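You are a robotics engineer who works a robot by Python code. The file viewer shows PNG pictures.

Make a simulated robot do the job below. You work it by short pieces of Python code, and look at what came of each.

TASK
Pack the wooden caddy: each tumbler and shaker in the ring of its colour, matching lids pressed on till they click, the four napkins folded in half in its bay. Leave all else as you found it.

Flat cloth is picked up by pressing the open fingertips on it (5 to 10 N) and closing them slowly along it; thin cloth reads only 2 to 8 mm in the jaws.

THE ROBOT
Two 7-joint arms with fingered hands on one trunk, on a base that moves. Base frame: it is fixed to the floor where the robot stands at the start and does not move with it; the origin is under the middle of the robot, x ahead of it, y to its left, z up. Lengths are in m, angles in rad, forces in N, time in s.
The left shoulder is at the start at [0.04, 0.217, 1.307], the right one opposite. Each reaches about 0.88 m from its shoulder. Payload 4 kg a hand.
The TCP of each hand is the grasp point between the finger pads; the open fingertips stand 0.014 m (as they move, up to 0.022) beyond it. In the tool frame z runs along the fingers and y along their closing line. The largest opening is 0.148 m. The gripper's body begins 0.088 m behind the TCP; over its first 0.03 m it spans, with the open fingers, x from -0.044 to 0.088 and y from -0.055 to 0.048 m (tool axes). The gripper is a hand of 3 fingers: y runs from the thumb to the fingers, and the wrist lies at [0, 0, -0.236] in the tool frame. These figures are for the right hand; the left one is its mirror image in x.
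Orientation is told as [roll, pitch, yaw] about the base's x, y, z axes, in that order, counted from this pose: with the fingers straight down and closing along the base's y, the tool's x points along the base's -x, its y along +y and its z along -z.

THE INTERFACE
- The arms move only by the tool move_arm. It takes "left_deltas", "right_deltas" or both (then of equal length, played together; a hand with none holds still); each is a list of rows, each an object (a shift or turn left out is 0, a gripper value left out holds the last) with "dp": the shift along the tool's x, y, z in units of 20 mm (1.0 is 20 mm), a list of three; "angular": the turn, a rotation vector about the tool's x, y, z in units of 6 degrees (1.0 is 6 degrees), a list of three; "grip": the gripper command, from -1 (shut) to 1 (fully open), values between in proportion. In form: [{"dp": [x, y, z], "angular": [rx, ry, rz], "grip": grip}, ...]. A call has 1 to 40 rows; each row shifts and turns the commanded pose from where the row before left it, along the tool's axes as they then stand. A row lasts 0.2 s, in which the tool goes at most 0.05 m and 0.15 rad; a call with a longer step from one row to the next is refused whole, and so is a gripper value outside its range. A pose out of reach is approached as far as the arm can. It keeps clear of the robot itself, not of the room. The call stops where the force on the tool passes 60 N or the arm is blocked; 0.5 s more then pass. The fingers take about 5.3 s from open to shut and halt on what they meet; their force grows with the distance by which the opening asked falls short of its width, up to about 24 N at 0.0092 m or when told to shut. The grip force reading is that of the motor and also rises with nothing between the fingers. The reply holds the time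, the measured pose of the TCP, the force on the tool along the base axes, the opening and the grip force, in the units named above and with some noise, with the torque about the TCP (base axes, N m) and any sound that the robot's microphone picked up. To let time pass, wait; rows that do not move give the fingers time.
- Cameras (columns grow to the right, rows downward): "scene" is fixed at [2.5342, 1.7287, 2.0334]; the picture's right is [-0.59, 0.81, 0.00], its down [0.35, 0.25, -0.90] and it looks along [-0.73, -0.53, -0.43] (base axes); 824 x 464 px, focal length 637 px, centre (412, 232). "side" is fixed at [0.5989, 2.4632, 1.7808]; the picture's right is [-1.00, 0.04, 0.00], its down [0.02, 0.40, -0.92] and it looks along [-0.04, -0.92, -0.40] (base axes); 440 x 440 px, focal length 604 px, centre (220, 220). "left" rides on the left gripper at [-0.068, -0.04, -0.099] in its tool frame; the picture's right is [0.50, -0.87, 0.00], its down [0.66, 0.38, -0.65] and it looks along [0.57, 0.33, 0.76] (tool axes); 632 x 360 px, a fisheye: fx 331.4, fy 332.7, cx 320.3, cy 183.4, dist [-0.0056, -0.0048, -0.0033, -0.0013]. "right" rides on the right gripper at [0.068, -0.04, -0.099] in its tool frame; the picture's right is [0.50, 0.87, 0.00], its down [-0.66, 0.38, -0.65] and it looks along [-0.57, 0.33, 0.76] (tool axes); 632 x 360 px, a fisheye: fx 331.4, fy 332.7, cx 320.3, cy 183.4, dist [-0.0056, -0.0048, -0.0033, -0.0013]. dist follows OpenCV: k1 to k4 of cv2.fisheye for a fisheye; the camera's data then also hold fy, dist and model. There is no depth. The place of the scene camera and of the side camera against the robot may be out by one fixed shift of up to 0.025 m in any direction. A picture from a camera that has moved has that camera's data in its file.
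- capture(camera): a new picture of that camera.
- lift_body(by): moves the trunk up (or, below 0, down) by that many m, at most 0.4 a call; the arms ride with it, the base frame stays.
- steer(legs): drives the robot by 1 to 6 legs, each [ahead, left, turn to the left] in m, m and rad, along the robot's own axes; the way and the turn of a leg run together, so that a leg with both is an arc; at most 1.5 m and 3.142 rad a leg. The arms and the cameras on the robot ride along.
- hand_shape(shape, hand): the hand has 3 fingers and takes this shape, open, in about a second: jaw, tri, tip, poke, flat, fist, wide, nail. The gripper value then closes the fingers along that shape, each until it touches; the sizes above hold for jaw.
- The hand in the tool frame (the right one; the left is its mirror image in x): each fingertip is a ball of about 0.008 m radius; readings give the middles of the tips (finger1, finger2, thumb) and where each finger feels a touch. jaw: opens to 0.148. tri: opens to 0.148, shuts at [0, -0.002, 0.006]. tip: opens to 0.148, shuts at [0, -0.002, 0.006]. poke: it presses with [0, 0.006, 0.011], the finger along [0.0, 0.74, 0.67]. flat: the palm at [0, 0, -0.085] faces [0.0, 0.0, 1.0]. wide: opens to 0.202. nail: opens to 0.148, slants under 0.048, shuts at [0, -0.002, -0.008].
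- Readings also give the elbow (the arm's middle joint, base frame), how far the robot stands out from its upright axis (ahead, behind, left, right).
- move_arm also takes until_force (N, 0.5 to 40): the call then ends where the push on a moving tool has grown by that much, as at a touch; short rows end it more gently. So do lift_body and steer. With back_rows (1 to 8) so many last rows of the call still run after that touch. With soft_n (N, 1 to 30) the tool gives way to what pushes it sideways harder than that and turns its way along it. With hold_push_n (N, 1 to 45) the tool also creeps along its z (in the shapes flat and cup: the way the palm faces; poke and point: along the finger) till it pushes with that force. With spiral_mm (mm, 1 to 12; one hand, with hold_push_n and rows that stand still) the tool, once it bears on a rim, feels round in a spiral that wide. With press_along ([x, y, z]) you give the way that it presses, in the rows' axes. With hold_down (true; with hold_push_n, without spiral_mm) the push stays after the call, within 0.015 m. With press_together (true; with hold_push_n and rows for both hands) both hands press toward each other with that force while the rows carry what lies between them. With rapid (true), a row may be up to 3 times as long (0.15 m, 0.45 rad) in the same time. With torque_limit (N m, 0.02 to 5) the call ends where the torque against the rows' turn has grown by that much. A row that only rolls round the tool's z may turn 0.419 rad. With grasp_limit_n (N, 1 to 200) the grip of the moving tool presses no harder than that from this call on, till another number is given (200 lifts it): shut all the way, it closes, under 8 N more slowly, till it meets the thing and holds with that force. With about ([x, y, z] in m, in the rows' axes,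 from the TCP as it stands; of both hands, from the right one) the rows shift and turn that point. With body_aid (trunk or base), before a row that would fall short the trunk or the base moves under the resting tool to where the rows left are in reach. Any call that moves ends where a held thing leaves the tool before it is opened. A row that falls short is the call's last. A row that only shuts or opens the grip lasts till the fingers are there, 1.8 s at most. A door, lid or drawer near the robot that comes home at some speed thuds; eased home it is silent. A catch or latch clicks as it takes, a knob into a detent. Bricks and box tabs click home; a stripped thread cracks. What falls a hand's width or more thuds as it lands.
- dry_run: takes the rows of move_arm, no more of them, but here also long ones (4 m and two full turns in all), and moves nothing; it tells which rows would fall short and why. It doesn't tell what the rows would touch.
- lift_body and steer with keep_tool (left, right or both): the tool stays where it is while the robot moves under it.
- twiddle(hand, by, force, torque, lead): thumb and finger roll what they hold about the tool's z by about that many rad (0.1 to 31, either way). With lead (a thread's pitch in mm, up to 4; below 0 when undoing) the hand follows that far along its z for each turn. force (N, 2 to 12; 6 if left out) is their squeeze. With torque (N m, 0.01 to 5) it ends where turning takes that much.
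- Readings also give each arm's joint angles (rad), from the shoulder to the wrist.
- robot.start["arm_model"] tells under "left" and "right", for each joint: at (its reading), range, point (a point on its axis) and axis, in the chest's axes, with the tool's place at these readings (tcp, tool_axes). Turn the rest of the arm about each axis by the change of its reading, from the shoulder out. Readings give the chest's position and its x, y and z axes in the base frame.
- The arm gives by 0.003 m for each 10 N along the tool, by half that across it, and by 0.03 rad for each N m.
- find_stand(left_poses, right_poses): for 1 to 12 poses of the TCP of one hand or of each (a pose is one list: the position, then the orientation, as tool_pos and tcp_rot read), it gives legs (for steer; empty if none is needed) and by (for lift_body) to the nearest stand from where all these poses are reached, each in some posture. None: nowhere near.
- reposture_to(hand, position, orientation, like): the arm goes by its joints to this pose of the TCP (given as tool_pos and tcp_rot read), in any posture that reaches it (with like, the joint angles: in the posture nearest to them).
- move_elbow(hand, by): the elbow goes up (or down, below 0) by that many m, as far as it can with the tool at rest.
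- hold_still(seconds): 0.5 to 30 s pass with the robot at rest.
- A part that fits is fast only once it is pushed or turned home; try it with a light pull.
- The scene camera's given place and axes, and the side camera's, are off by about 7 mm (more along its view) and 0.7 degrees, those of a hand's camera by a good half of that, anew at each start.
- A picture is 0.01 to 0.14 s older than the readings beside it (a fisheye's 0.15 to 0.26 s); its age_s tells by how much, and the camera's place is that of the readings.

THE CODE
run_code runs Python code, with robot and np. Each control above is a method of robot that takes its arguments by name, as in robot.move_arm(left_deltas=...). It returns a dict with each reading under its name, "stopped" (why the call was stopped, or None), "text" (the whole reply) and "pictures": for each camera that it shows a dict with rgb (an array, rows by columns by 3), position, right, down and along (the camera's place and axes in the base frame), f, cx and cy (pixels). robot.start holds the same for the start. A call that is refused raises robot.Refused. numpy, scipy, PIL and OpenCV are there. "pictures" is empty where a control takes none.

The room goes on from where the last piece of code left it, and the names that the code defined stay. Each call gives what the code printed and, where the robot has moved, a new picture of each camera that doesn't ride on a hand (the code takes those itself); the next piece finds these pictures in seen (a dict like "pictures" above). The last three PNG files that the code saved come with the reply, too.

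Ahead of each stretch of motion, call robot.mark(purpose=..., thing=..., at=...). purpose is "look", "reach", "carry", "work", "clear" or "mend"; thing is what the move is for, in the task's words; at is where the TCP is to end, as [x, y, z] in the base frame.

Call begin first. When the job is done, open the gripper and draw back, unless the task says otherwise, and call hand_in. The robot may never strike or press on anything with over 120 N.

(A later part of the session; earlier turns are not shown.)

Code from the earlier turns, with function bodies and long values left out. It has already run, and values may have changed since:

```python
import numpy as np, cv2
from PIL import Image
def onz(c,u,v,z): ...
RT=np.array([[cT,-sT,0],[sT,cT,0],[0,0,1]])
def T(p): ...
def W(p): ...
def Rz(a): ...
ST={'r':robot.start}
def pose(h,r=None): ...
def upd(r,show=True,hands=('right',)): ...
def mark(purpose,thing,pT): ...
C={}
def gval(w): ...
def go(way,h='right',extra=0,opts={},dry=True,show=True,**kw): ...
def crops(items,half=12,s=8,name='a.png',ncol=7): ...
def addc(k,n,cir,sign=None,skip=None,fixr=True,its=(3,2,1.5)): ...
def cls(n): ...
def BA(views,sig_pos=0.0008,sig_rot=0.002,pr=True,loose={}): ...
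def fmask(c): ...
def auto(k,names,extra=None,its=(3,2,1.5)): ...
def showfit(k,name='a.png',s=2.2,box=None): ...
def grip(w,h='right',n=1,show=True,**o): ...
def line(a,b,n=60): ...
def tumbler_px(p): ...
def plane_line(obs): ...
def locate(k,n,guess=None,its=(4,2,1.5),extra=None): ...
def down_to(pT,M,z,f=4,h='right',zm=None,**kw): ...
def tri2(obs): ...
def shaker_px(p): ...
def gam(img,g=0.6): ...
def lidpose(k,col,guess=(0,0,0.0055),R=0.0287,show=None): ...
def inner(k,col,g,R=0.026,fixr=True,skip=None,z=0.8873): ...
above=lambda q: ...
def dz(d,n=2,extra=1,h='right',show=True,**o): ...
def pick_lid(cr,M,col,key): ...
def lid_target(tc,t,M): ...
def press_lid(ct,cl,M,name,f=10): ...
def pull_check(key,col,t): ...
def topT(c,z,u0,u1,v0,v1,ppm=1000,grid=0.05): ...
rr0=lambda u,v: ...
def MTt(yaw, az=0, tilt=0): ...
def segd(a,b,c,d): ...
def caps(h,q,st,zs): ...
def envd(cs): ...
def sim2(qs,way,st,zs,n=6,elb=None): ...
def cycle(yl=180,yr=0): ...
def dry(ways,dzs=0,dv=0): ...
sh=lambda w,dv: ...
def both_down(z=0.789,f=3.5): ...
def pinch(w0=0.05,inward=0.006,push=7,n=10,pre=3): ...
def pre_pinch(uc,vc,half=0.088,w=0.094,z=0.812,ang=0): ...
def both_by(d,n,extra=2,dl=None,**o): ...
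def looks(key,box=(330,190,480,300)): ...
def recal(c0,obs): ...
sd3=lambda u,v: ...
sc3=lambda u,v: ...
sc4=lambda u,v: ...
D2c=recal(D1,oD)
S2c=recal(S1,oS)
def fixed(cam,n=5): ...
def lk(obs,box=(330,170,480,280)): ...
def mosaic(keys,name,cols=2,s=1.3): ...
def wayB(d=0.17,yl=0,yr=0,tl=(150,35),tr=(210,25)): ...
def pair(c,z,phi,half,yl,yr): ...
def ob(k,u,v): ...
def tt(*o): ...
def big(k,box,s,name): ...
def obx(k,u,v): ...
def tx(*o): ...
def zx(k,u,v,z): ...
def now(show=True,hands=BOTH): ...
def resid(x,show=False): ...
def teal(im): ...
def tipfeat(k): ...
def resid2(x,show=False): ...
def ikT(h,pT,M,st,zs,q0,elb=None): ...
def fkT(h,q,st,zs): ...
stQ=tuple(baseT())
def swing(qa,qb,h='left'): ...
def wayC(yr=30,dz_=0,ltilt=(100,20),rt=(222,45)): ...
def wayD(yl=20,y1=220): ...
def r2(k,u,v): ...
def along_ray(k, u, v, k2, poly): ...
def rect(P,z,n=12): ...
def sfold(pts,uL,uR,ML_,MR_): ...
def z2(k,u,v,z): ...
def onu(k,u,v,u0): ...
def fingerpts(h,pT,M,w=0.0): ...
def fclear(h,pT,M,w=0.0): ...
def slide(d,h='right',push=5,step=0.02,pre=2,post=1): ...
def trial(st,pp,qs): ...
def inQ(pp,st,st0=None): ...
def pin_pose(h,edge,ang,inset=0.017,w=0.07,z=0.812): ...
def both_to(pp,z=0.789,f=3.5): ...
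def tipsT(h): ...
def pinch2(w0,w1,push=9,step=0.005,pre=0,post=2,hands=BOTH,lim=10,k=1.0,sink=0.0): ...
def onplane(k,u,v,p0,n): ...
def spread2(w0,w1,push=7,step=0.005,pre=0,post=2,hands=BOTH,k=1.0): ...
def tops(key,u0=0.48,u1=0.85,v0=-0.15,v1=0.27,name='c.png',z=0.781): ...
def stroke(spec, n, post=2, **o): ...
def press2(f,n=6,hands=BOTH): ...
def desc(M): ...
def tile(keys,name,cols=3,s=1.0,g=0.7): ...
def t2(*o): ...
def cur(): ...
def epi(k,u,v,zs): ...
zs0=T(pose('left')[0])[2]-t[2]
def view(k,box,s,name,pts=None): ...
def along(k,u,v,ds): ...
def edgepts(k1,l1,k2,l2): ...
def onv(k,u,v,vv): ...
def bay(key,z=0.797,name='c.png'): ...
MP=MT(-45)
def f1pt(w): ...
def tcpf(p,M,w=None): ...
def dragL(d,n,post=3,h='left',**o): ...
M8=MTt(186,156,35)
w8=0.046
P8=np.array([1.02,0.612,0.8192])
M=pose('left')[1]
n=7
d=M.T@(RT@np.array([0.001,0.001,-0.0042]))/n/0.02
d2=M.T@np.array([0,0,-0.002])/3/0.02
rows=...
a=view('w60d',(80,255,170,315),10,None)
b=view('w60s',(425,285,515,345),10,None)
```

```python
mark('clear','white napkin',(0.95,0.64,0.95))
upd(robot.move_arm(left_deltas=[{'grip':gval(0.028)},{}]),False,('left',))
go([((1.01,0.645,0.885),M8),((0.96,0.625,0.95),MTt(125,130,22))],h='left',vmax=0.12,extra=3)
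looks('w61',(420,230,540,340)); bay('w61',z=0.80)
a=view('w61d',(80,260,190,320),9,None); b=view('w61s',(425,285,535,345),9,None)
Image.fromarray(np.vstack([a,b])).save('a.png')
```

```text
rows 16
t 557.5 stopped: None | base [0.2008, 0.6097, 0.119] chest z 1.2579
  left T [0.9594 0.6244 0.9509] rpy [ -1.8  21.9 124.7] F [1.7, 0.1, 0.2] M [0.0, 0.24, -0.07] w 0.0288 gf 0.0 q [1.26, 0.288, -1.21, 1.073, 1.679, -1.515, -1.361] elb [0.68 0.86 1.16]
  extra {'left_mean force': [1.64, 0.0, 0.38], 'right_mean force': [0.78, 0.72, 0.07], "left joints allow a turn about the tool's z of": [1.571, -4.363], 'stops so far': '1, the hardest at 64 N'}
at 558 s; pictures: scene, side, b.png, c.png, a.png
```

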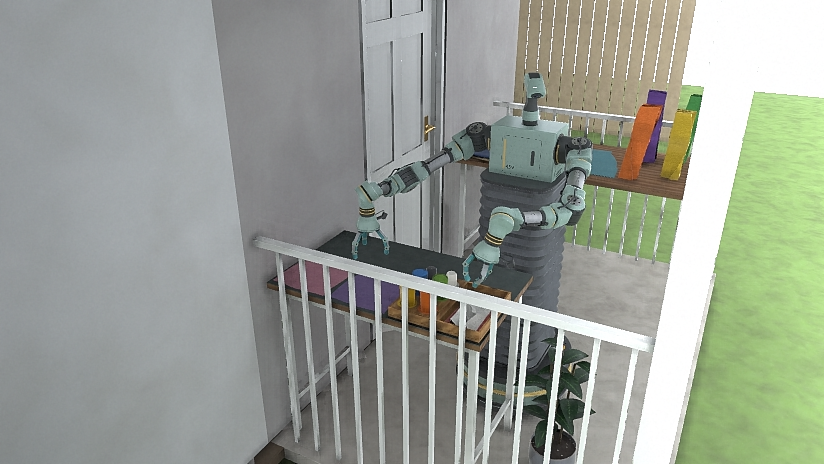

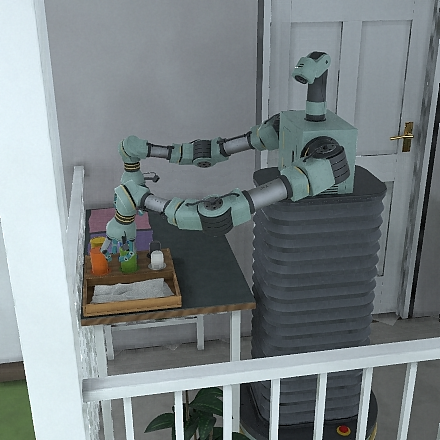

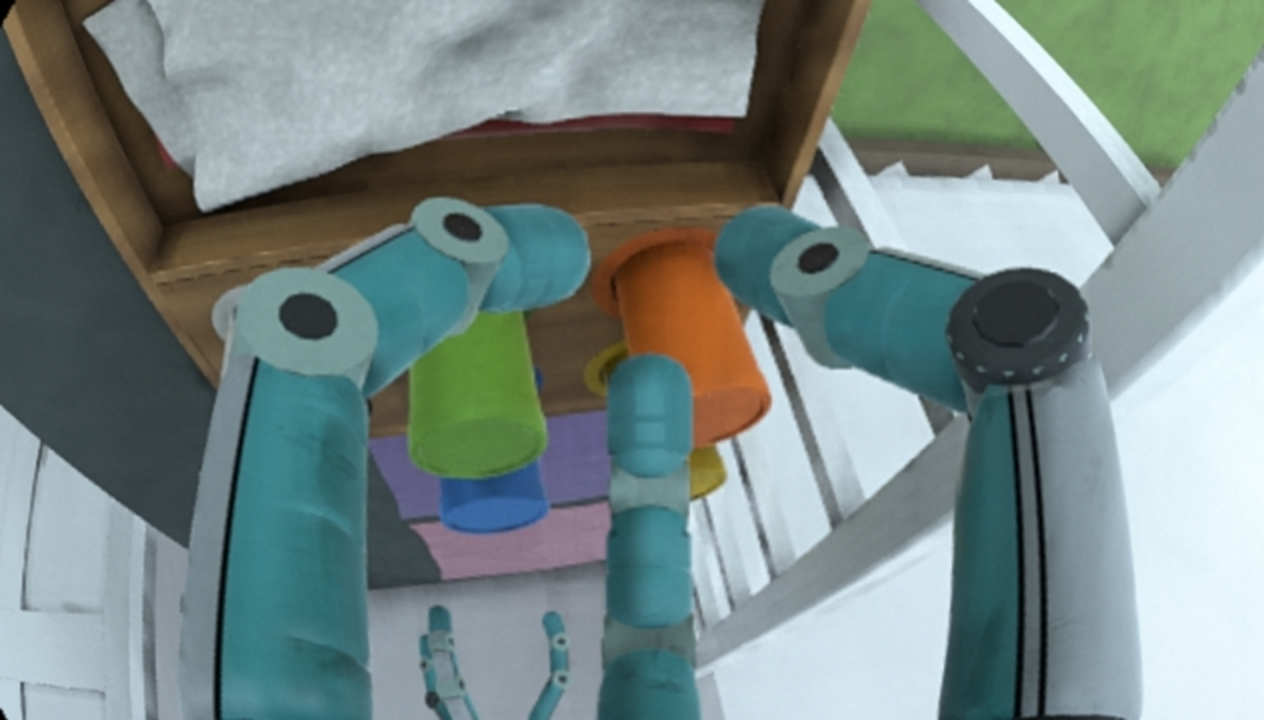

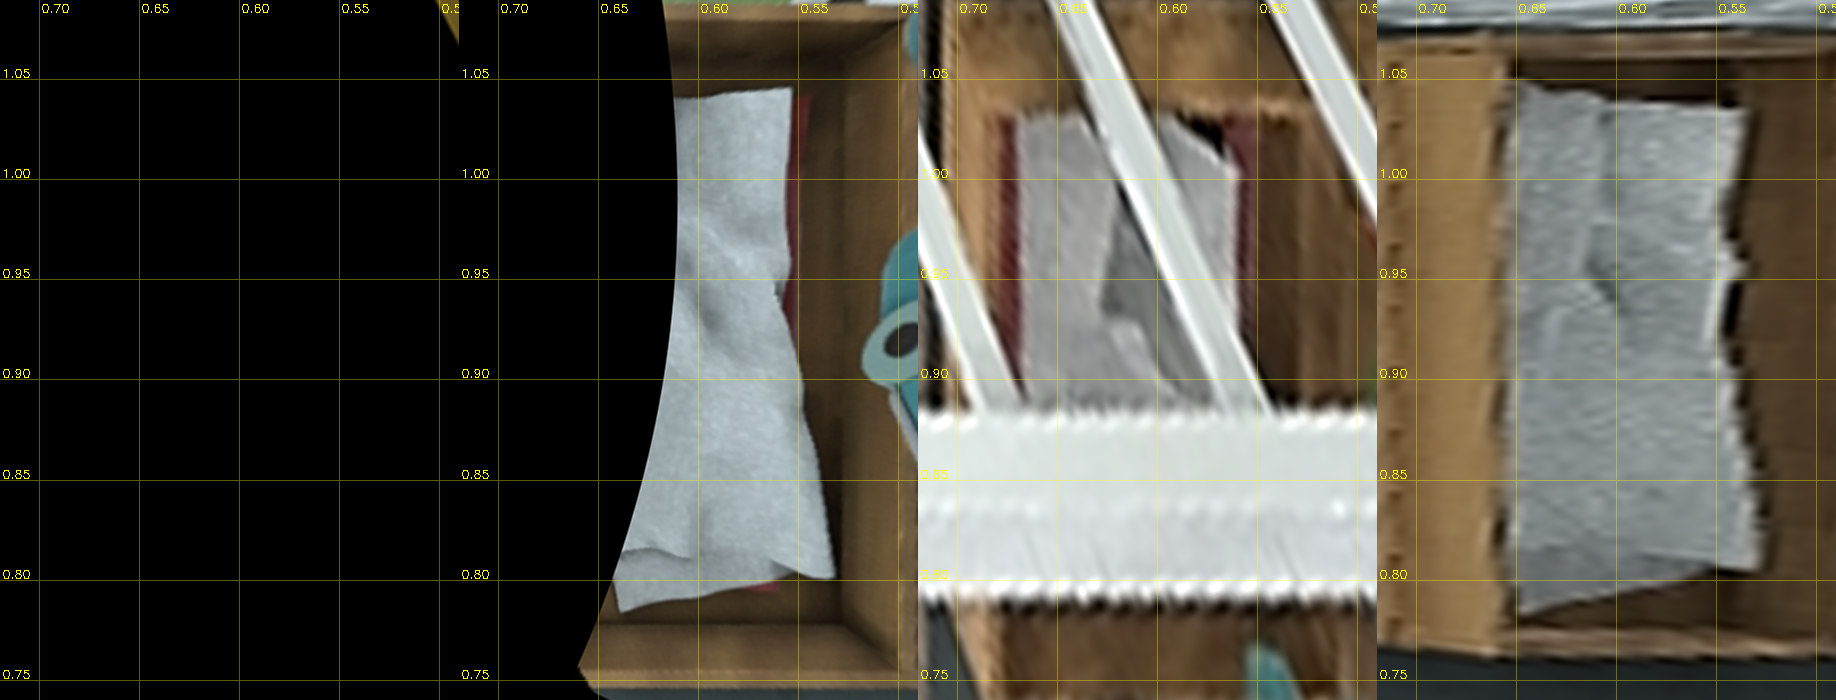

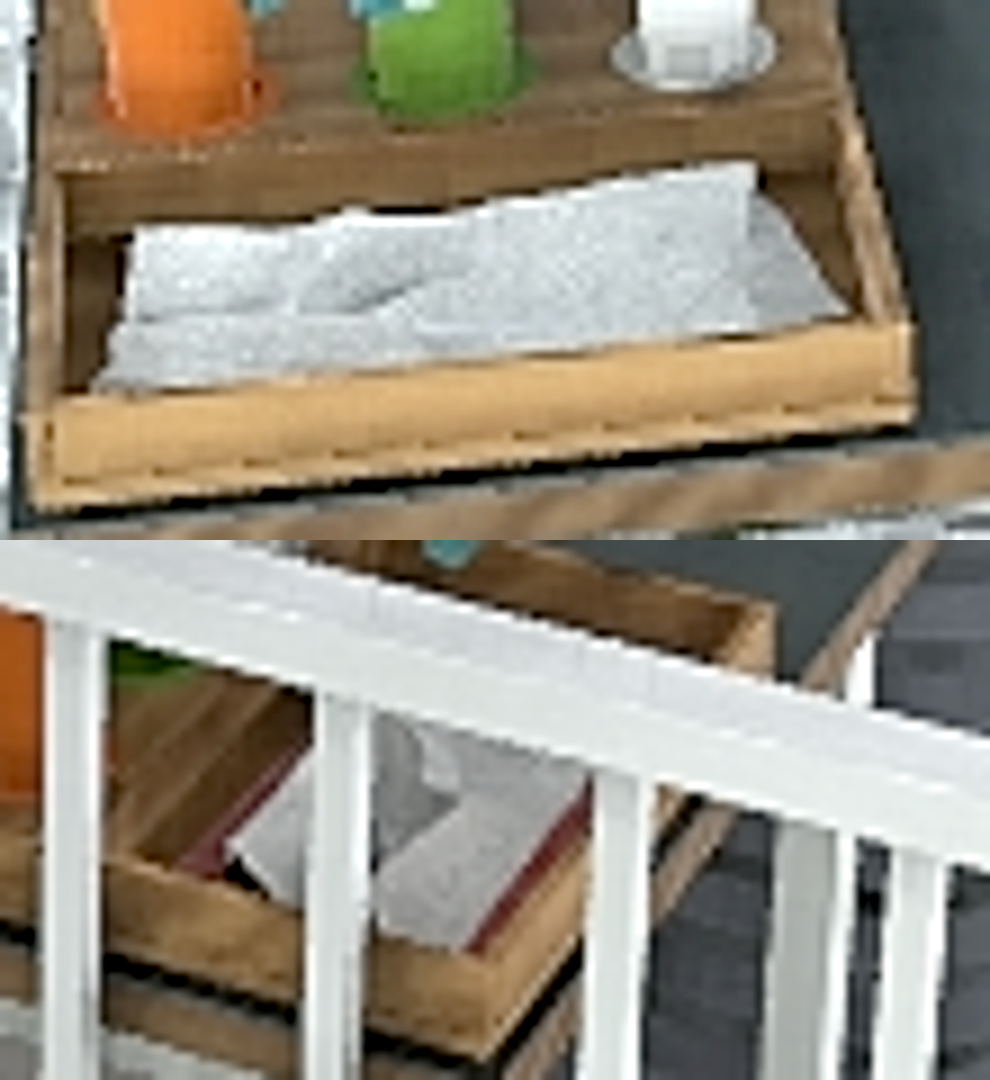

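```python
a=topT(C['w61r'],0.781,0.75,1.10,-0.22,0.36,2000,0.05); Image.fromarray(a).save('a.png')
print(tipsT('right'))
q1=sim2(cur(),[('wait',{'left':((0.72,0.70,0.98),MTt(190,70,62))}),('lift',{'right':((0.80,0.25,1.10),MTt(0,-150,8))}),('show',{'right':((0.72,0.50,1.15),MTt(38,-120,10))}),
 ('take',{'left':((0.72,0.53,0.99),MTt(176,70,75))})],stQ,zs0)
```

```text
[[0.8555 0.2095 0.9136]
 [0.9428 0.1235 0.9132]
 [0.8241 0.0917 0.9143]]
wait arms 0.313 up-up
    left  [ 0.95  0.87 -1.13  1.58  2.7  -1.51 -0.51] err 0.000 mg 0.16(j5) elb [0.56 1.04 1.12] 0.105 fing-rail
lift arms 0.313 up-up
    right [ 1.26  0.81 -0.81  1.7   2.44 -2.61  0.22] err 0.000 mg 0.25(j6) elb [0.57 0.1  1.19] 0.163 fing-rail
show arms 0.202 fing-fing
    right [ 1.47  0.39 -0.99  1.96  2.63 -2.55  0.3 ] err 0.000 mg 0.23(j5) elb [0.66 0.23 1.24] 0.233 fing-cup
take arms 0.099 fing-fing
    left  [ 0.86  0.52 -1.06  1.52  2.57 -1.3  -0.72] err 0.000 mg 0.29(j5) elb [0.6  0.94 1.05] 0.115 fing-cup
at 558 s; pictures: a.png
```

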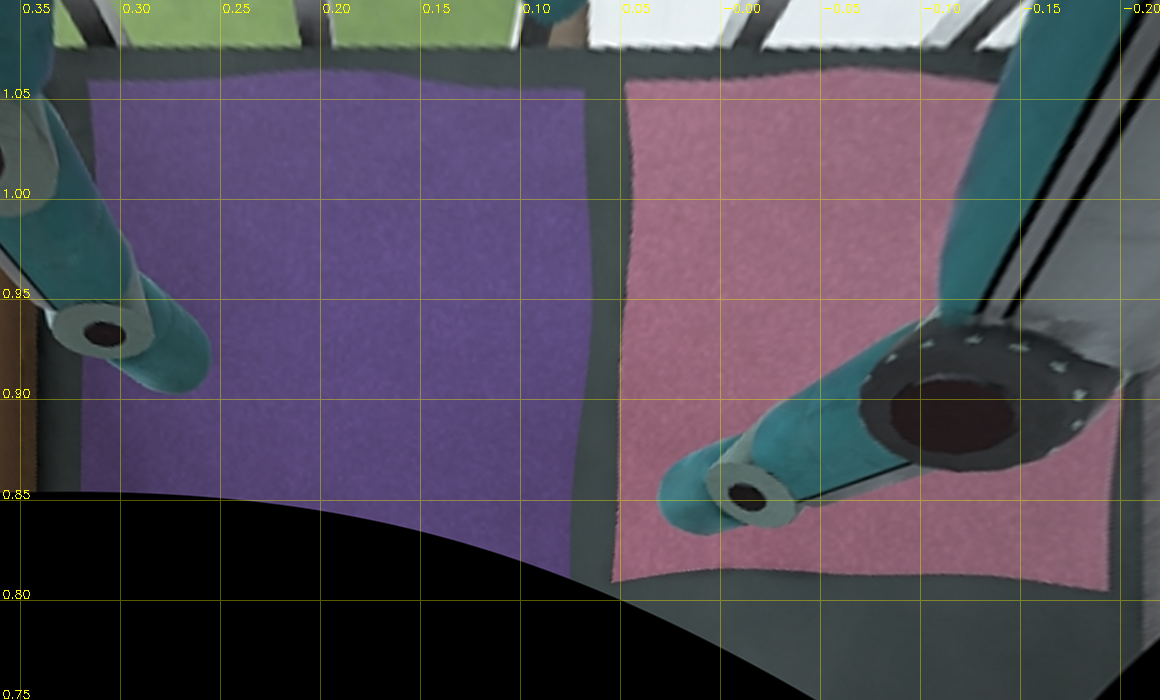

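```python
print('post',np.round(T(onz(S2c,655,342,0.98)),2),'side rail',np.round(T(onz(D2c,240,378,0.98)),2))
pP=np.array([0.8755,0.143])
mark('reach','purple napkin',(pP[0],pP[1],0.795))
go({'right':[((pP[0],pP[1],0.87),MP),((pP[0],pP[1],0.815),MP)],'left':[((0.85,0.67,0.985),MTt(160,90,42),0.044),((0.73,0.70,0.99),MTt(186,70,64))]},vmax=0.15,wmax=0.6)
down_to(pP,MP,0.787,f=3.5)
mark('work','purple napkin',(pP[0],pP[1],0.793))
press2(9,6,('right',))
stroke({'right':(0.125,0.04,0,0.002,0)},16,post=3,grasp_limit_n=10)
looks('p1',(330,230,450,340))
```

```text
post [1.09 1.24 0.98] side rail [0.71 1.33 0.98]
rows 15
t 561.7 stopped: None | base [0.2008, 0.6097, 0.119] chest z 1.2575
  right T [0.8755 0.143  0.8147] rpy [  0.    0.  -44.9] F [0.5, 0.8, -0.8] M [-0.17, 0.08, 0.0] w 0.1248 gf 0.1 q [0.963, 0.513, -0.621, 0.688, 1.356, -1.817, -0.295] elb [0.6  0.19 1.09]
  left T [0.7304 0.6997 0.9891] rpy [  61.4  -23.3 -187.9] F [1.0, -2.6, 0.4] M [0.29, 0.04, -0.24] w 0.0444 gf 0.1 q [0.974, 0.841, -1.138, 1.524, 2.754, -1.545, -0.586] elb [0.56 1.04 1.12]
  extra {"left joints allow a turn about the tool's z of": [3.491, -3.665], "right joints allow a turn about the tool's z of": [3.316, -2.618], 'stops so far': '1, the hardest at 64 N'}
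rows 5
t 563.5 stopped: stopped in row 5 (right hand): the force on the tool changed by as much as was asked; the commanded pose now lies on the row's line, as far along as the tool got | base [0.2008, 0.6097, 0.119] chest z 1.2575
  right T [0.8755 0.143  0.7948] rpy [  0.   -0.1 -44.9] F [0.2, 0.5, 0.8] M [-0.22, 0.05, 0.01] w 0.1248 gf 0.1 q [0.969, 0.482, -0.63, 0.588, 1.307, -1.723, -0.377] elb [0.61 0.2  1.09]
  extra {"right joints allow a turn about the tool's z of": [3.491, -2.618], 'stops so far': '1, the hardest at 64 N', 'stopped in row 5 (right hand)': "the force on the tool changed by as much as was asked; the commanded pose now lies on the row's line, as far along as the tool got"}
t 565.3 stopped: None | base [0.2008, 0.6097, 0.119] chest z 1.2576
  right T [0.8755 0.1425 0.7947] rpy [  0.2   0.  -44.9] F [-2.4, 1.0, 9.6] M [-0.12, 0.04, 0.0] w 0.126 gf 0.1 q [0.976, 0.478, -0.628, 0.567, 1.306, -1.712, -0.396] elb [0.61 0.2  1.09]
  extra {'left_mean force': [0.66, -2.59, 0.31], 'right_mean force': [-1.7, 0.71, 8.12], "right joints allow a turn about the tool's z of": [3.491, -2.618], 'stops so far': '1, the hardest at 64 N'}
t 571.8 stopped: None | base [0.2008, 0.6097, 0.119] chest z 1.2576
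  right T [0.8748 0.1402 0.7942] rpy [ -0.7  -0.3 -45. ] F [-2.8, -1.1, 11.5] M [-0.42, 0.23, -0.06] w 0.0368 gf 0.9 q [0.984, 0.473, -0.635, 0.548, 1.292, -1.709, -0.398] elb [0.61 0.2  1.09]
  extra {'left_mean force': [0.61, -2.63, 0.32], 'right_mean force': [-3.08, -1.84, 10.61], "right joints allow a turn about the tool's z of": [3.491, -2.618], 'stops so far': '1, the hardest at 64 N'}
at 572 s; pictures: scene, side, a.png, b.png, c.png
```

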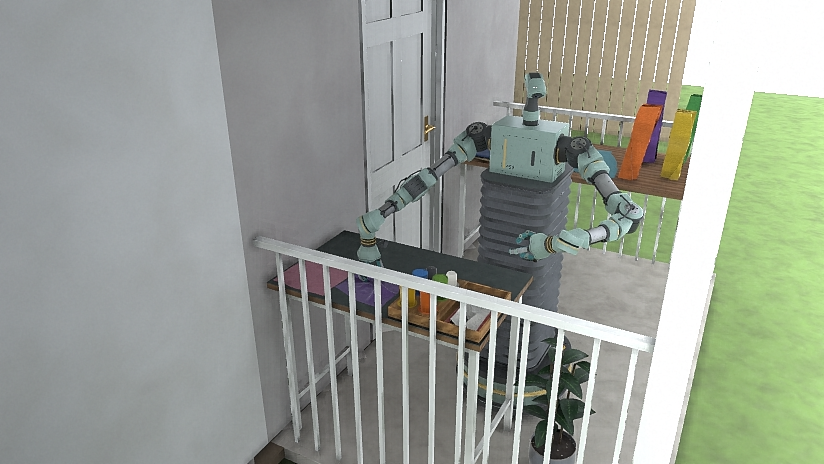

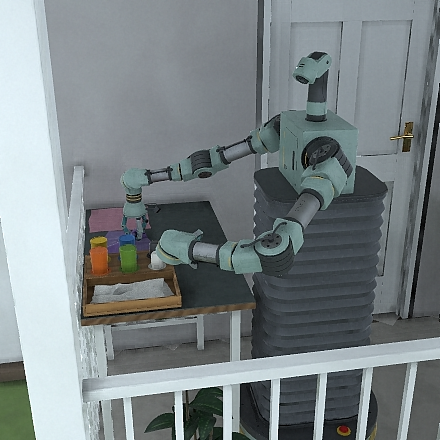

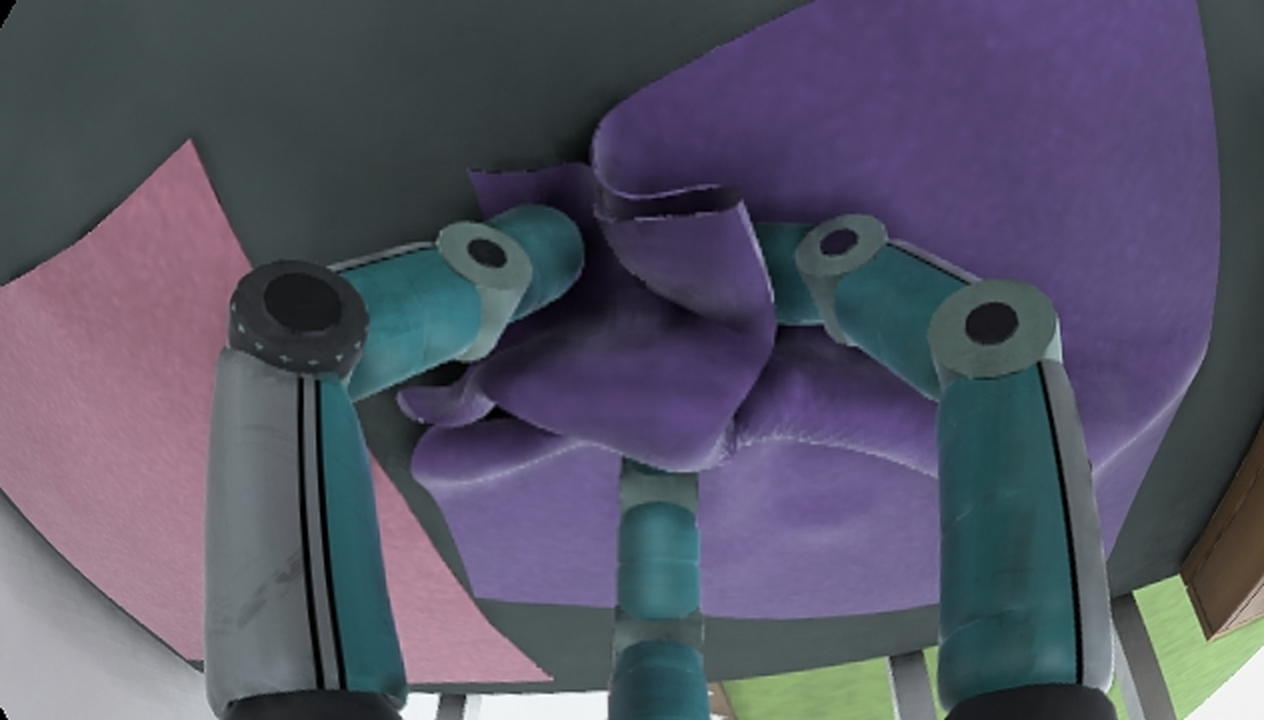

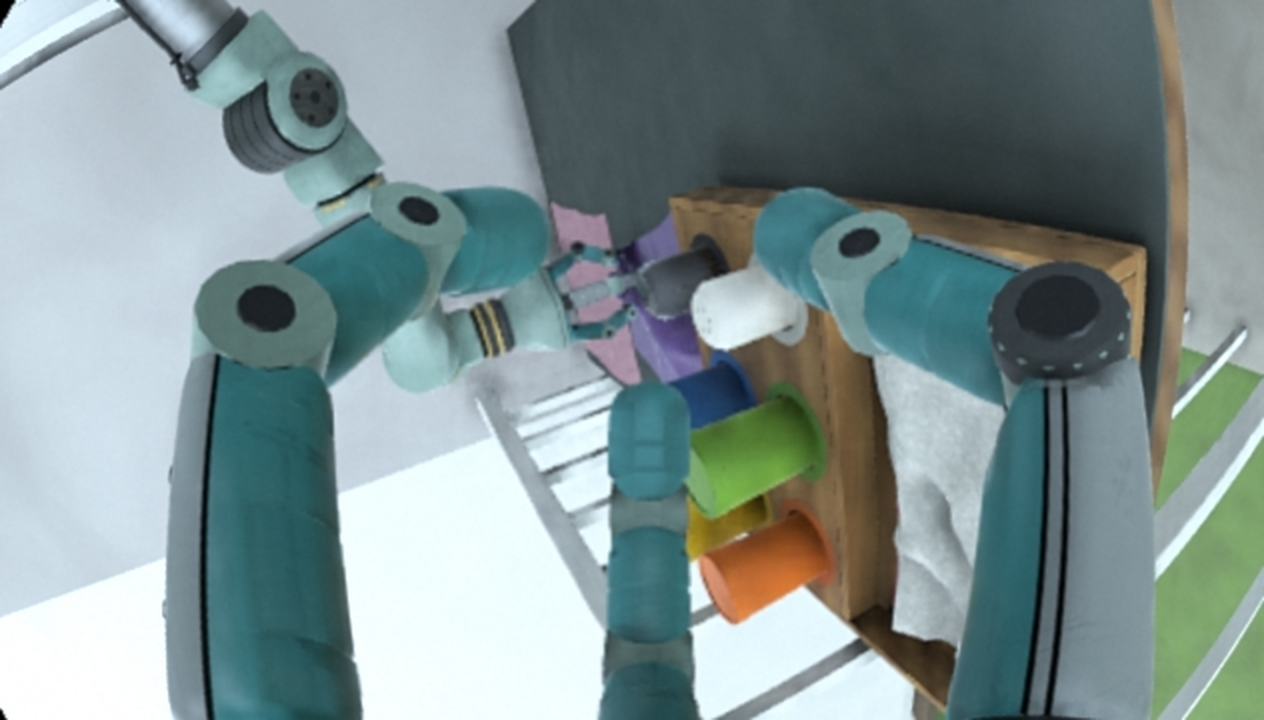

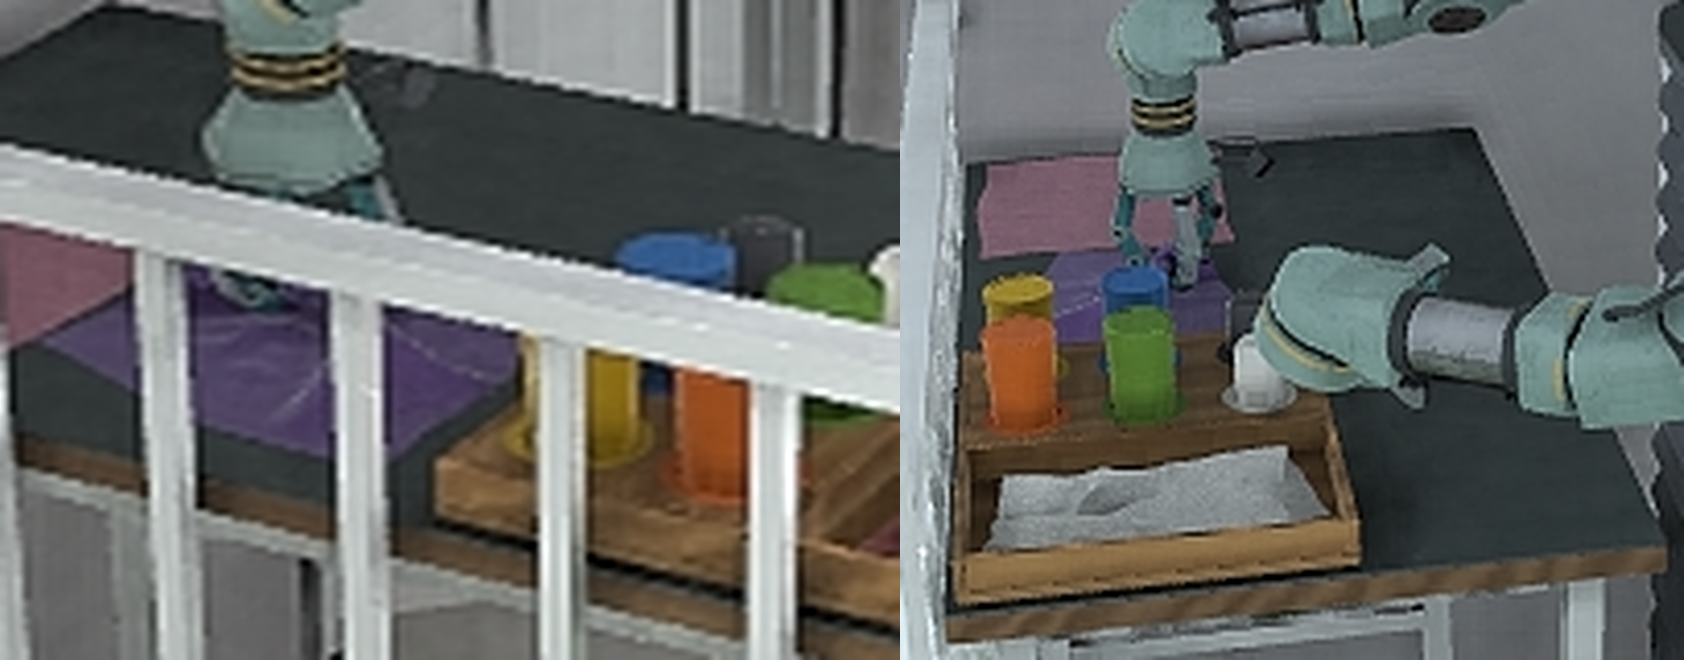

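```python
upd(robot.move_arm(right_deltas=[{'dp':[0,0,-0.04],'grip':-1}]*4+[{'grip':-1},{},{},{}],grasp_limit_n=10))
assert ST['r']['right_finger_force']>5
mark('carry','purple napkin',(0.72,0.52,1.16))
go([((0.87,0.148,0.92),MP),((0.80,0.22,1.12),MTt(-10,-150,6)),((0.72,0.52,1.165),MTt(38,-120,10))],vmax=0.16,vlim=[0.09,0.14,None],extra=8)
looks('p2',(420,170,540,280))
```

```text
t 573.8 stopped: None | base [0.2008, 0.6097, 0.119] chest z 1.2576
  right T [0.8754 0.1421 0.7934] rpy [  0.   -0.1 -44.9] F [-1.2, -0.1, 5.4] M [-0.14, 0.0, -0.03] w 0.0176 gf 10.0 q [0.974, 0.478, -0.63, 0.571, 1.302, -1.712, -0.391] elb [0.61 0.2  1.09]
  extra {'left_mean force': [0.62, -2.71, 0.39], 'right_mean force': [-1.16, -0.12, 3.84], "right joints allow a turn about the tool's z of": [3.491, -2.618], 'stops so far': '1, the hardest at 64 N'}
rows 36
t 581.8 stopped: None | base [0.2008, 0.6097, 0.119] chest z 1.2583
  right T [0.7214 0.5201 1.1643] rpy [ 3.9 -9.3 37.3] F [0.0, -0.5, 0.1] M [0.07, 0.01, -0.02] w 0.012 gf 10.2 q [1.6, 0.4, -1.133, 1.93, 2.52, -2.304, 0.145] elb [0.66 0.23 1.28]
  extra {'left_mean force': [0.57, -2.43, 0.17], 'right_mean force': [0.12, -0.39, -0.36], "right joints allow a turn about the tool's z of": [4.189, -3.491], 'stops so far': '1, the hardest at 64 N'}
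at 584 s; pictures: scene, side, a.png, b.png, c.png
```

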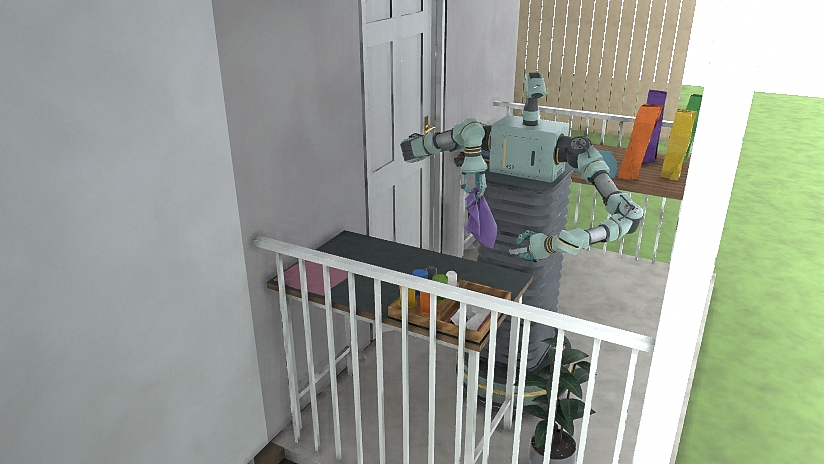

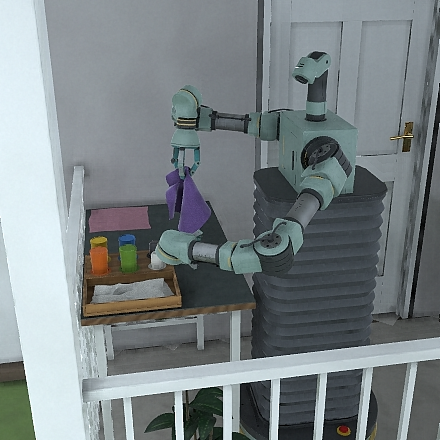

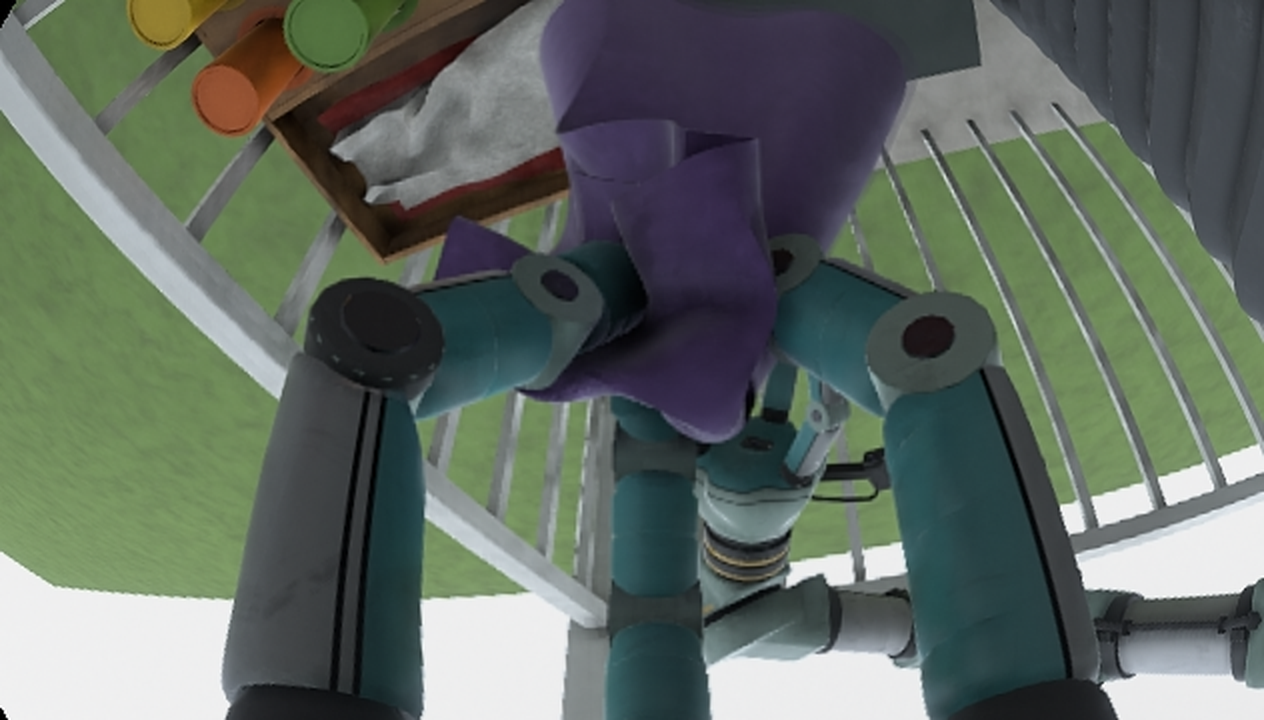

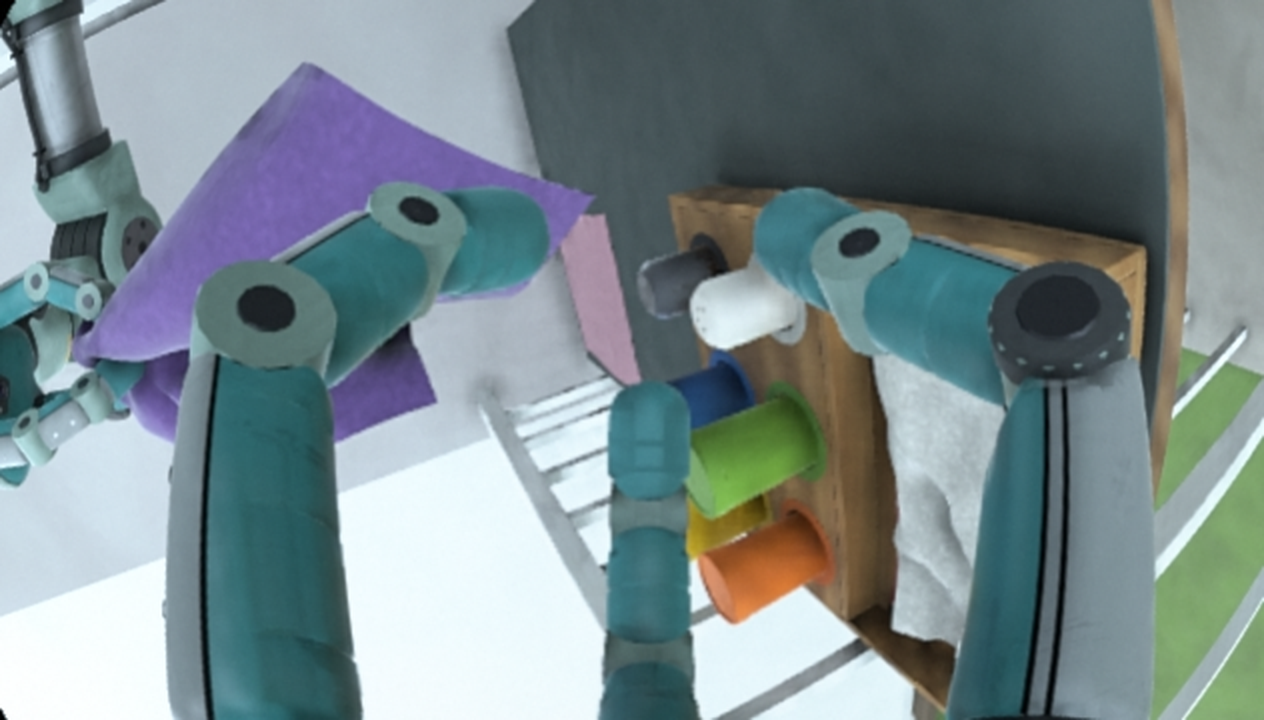

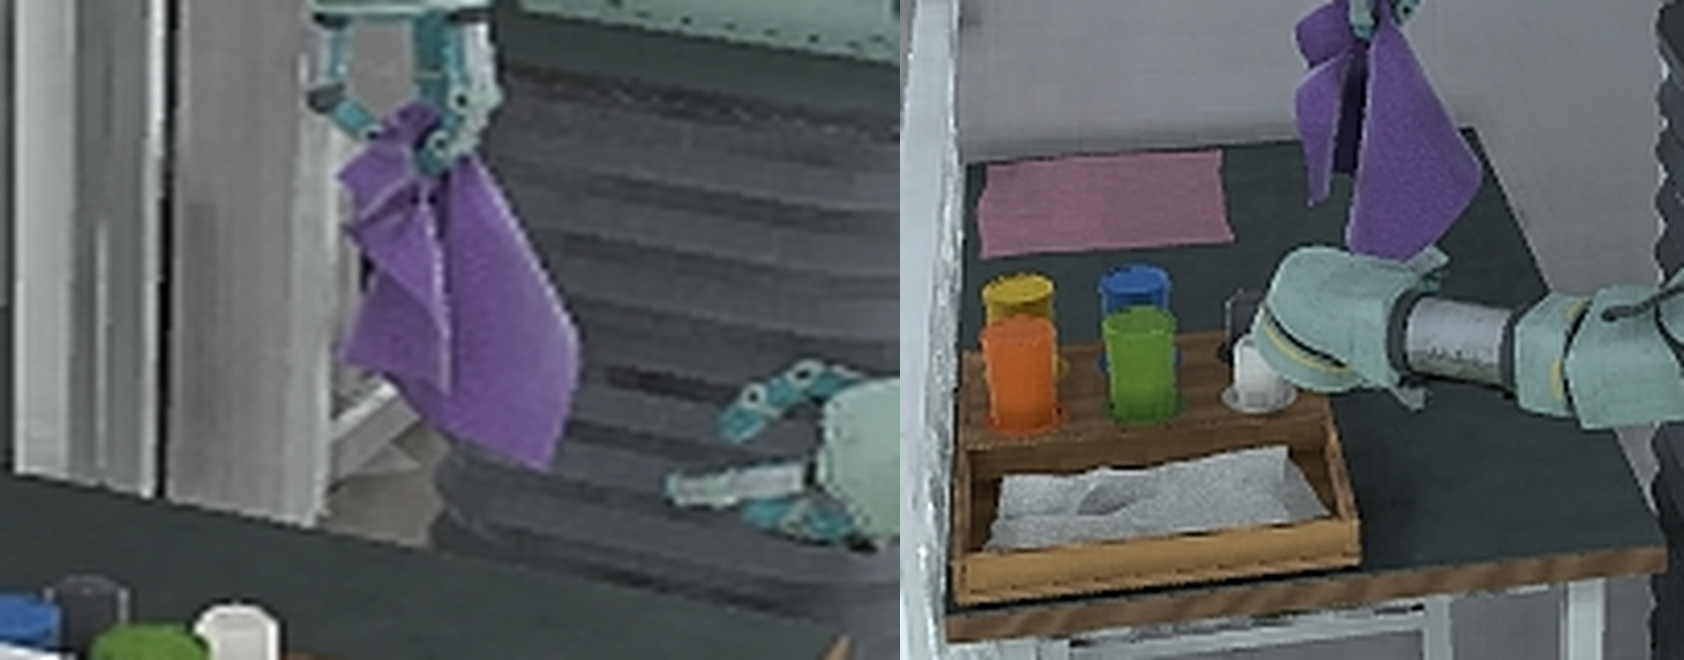

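```python
view('p2l',(20,20,320,240),4,'b.png')
a=view('p2s',(455,180,510,255),12,None); b=view('p2d',(160,160,215,235),12,None)
Image.fromarray(np.hstack([a,b])).save('c.png')
```

```text
at 584 s; pictures: b.png, c.png
```

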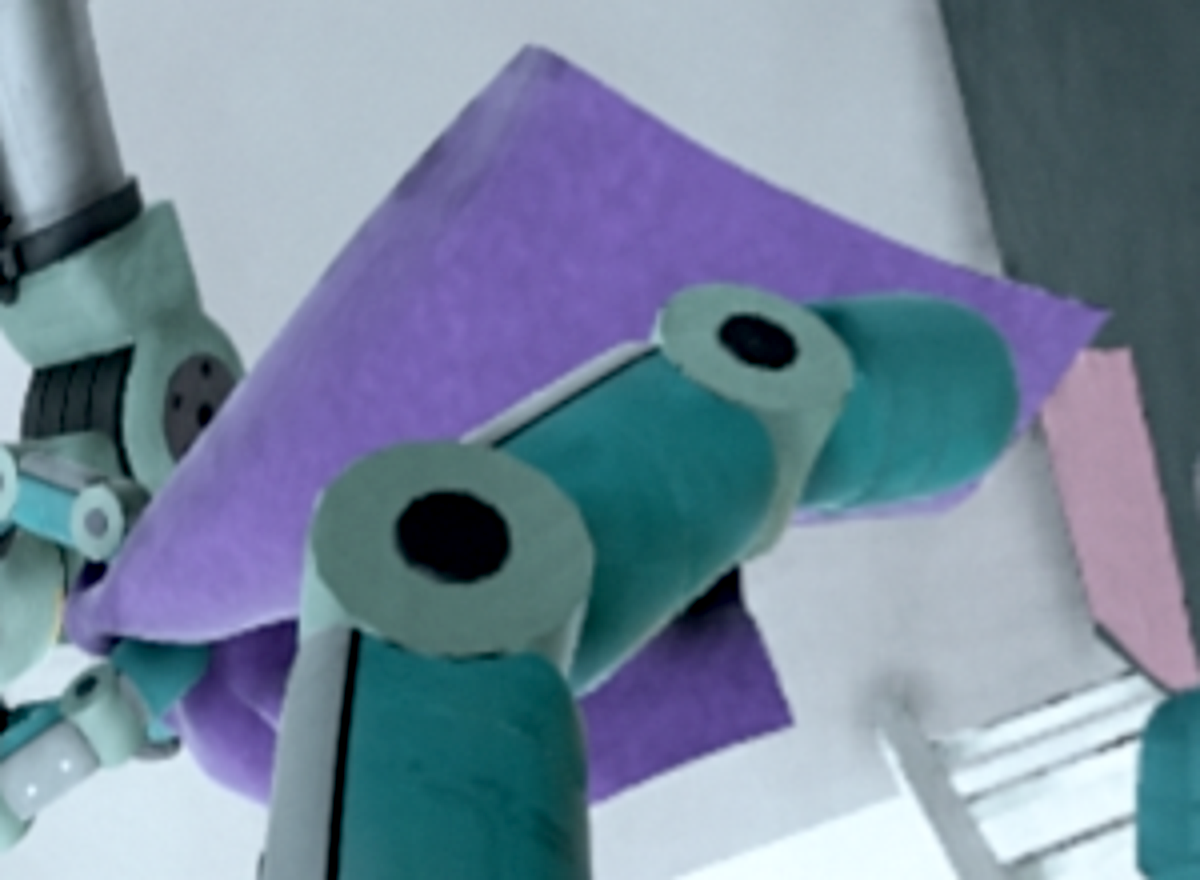

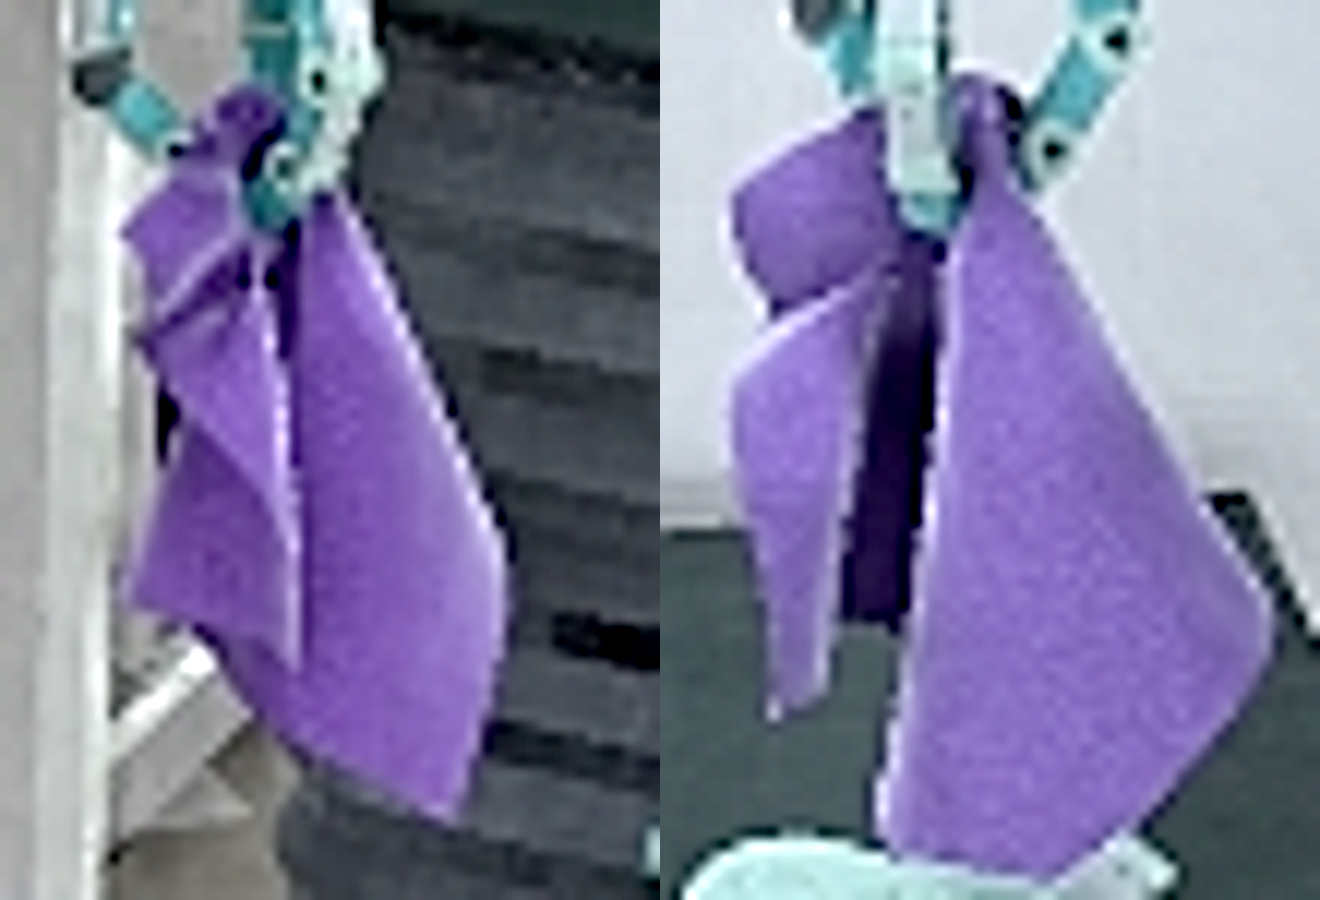

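```python
Cc=tx(('p2l',1113,315),('p2s',452,830)); print('C',Cc)
K1=tx(('p2l',532,43),('p2d',615,640)); print('K1',K1, tx(('p2l',532,43),('p2d',615,640),('p2s',510,575)))
K2=tx(('p2l',960,505),('p2d',218,820)); print('K2',K2, tx(('p2l',960,505),('p2s',300,750)))
print(edgepts('p2l',[(1000,275),(850,220),(700,145)],'p2s',[(460,820),(480,720),(500,640),(510,575)]))
print(edgepts('p2l',[(1075,365),(1040,415),(985,480)],'p2s',[(452,830),(370,785),(290,745),(230,670),(200,625)]))
print('side corner',tx(('p2l',795,722),('p2d',112,718)),tx(('p2l',795,722),('p2s',295,672)))
c=np.array(Cc[0]); e1=np.array(K1[0])-c; e2=np.array(K2[0])-c; e1/=np.linalg.norm(e1); e2/=np.linalg.norm(e2); n_=np.cross(e1,e2); print(e1,e2,np.degrees(np.arccos(e1@e2)),n_/np.linalg.norm(n_))
```

```text
C ([0.72, 0.597, 0.958], 2.2)
K1 ([0.644, 0.568, 1.041], 0.6) ([0.651, 0.586, 1.035], 8.9)
K2 ([0.753, 0.548, 0.987], 2.0) ([0.751, 0.558, 0.988], 1.4)
[([0.707, 0.599, 0.977], 0.4), ([0.692, 0.597, 0.998], 1.1), ([0.673, 0.594, 1.018], 0.7)]
[([0.727, 0.586, 0.965], 0.8), ([0.735, 0.581, 0.972], 0.7), ([0.746, 0.569, 0.983], 0.4)]
side corner ([0.78, 0.567, 1.031], 1.9) ([0.779, 0.567, 1.031], 0.9)
[-0.654  -0.2495  0.7142] [ 0.5014 -0.7446  0.4407] 80.06153922759374 [0.4282 0.6561 0.6214]
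at 584 s; pictures: none, as the robot has not moved
```

```python
def frame(e1,e2):
    e1=np.array(e1,float);e2=np.array(e2,float);e1/=np.linalg.norm(e1);e2/=np.linalg.norm(e2)
    b=(e1+e2)/np.linalg.norm(e1+e2); h=(e2-e1)/np.linalg.norm(e2-e1); return b,h,np.cross(b,h)
def graspM(b,h,phi_b,lean=0):
    # tool z along h (turned by lean toward the bisector), the bisector at the angle phi_b in the tool's xy plane
    a=np.radians(lean); z=np.cos(a)*h+np.sin(a)*b; t=np.cos(a)*b-np.sin(a)*h; s=np.cross(z,t); f=np.radians(phi_b)
    return np.array([np.cos(f)*t-np.sin(f)*s,np.sin(f)*t+np.cos(f)*s,z]).T
b,h,N=frame((-0.56,0,0.83),(0.58,-0.62,0.54)); print(b,h,N)
Rr=Rz(np.radians(-10)); pR=T(pose('right')[0]); pR2=np.array([0.83,0.53,1.20]); MR2=Rr@RT.T@pose('right')[1]
C2=pR2+Rr@(np.array(Cc[0])-pR); b2,h2_,N2=Rr@b,Rr@h,Rr@N
Mg=graspM(b2,h2_,60); print(desc(Mg),desc(MR2),'f1 dir.N',(Mg@[-0.866,0.5,0])@N2, N2)
G=C2+0.03*b2; SO=G-0.085*h2_; print(G,SO)
way=[('a',{'left':((0.74,0.70,1.02),MTt(192,105,70)),'right':((0.79,0.525,1.19),MTt(32,-126,10))}),('so',{'left':(SO,Mg),'right':(pR2,MR2)}),('g',{'left':(G,Mg)}),
 ('ho1',{'left':((0.81,0.62,1.11),MTt(200,138,52)),'right':((0.85,0.50,1.18),MTt(38,-125,26))}),
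 ('ho2',{'left':((0.83,0.615,1.21),MTt(200,131,15)),'right':((0.855,0.52,1.12),MTt(48,-122,48))})]
sim2(cur(),way,stQ,zs0);
```

```text
[ 0.0114 -0.4113  0.9114] [ 0.8573 -0.4651 -0.2206] [0.5147 0.7839 0.3473]
(-179, 142, 77) (28, -130, 10) f1 dir.N -0.9999779996773236 [0.643  0.6826 0.3473]
[0.8402 0.5937 1.021 ] [0.7753 0.6453 1.0398]
a arms 0.19 fing-fing
    left  [ 0.62  1.08 -0.87  2.    2.25 -0.71 -0.89] err 0.000 mg 0.51(j4) elb [0.47 1.09 1.11] 0.169 hand-table
    right [ 1.65  0.3  -1.13  1.6   2.5  -2.38  0.05] err 0.000 mg 0.37(j5) elb [0.67 0.26 1.3 ] 0.293 fing-cup
so arms 0.149 fing-fing
    left  [ 0.38  0.76 -0.74  2.36  0.43 -0.89  0.  ] err 0.000 mg 0.15(j4) elb [0.46 1.02 1.01] 0.166 up-table
    right [ 1.66  0.23 -1.12  1.4   2.45 -2.41  0.  ] err 0.000 mg 0.41(j5) elb [0.68 0.29 1.3 ] 0.294 fing-cup
g arms 0.126 fing-fing
    left  [ 0.52  0.57 -0.82  2.1   0.42 -0.84 -0.08] err 0.000 mg 0.41(j4) elb [0.51 0.96 0.99] 0.124 cam-table
ho1 arms 0.079 fing-fing
    left  [ 1.    0.62 -0.81  2.25  1.39 -1.69  0.6 ] err 0.000 mg 0.27(j4) elb [0.61 0.97 1.11] 0.149 cam-table
    right [ 1.38  0.34 -0.77  1.61  2.18 -2.35 -0.3 ] err 0.000 mg 0.51(j6) elb [0.67 0.24 1.21] 0.267 fing-cup
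ho2 arms 0.043 fing-fing
    left  [ 1.72  0.39 -1.2   1.54  2.37 -2.18  0.75] err 0.000 mg 0.49(j5) elb [0.68 0.89 1.32] 0.257 fing-cup
    right [ 0.91  0.22 -0.35  1.84  1.76 -2.15 -0.81] err 0.000 mg 0.63(j2) elb [0.62 0.27 1.06] 0.199 fing-cup
at 584 s; pictures: none, as the robot has not moved
```

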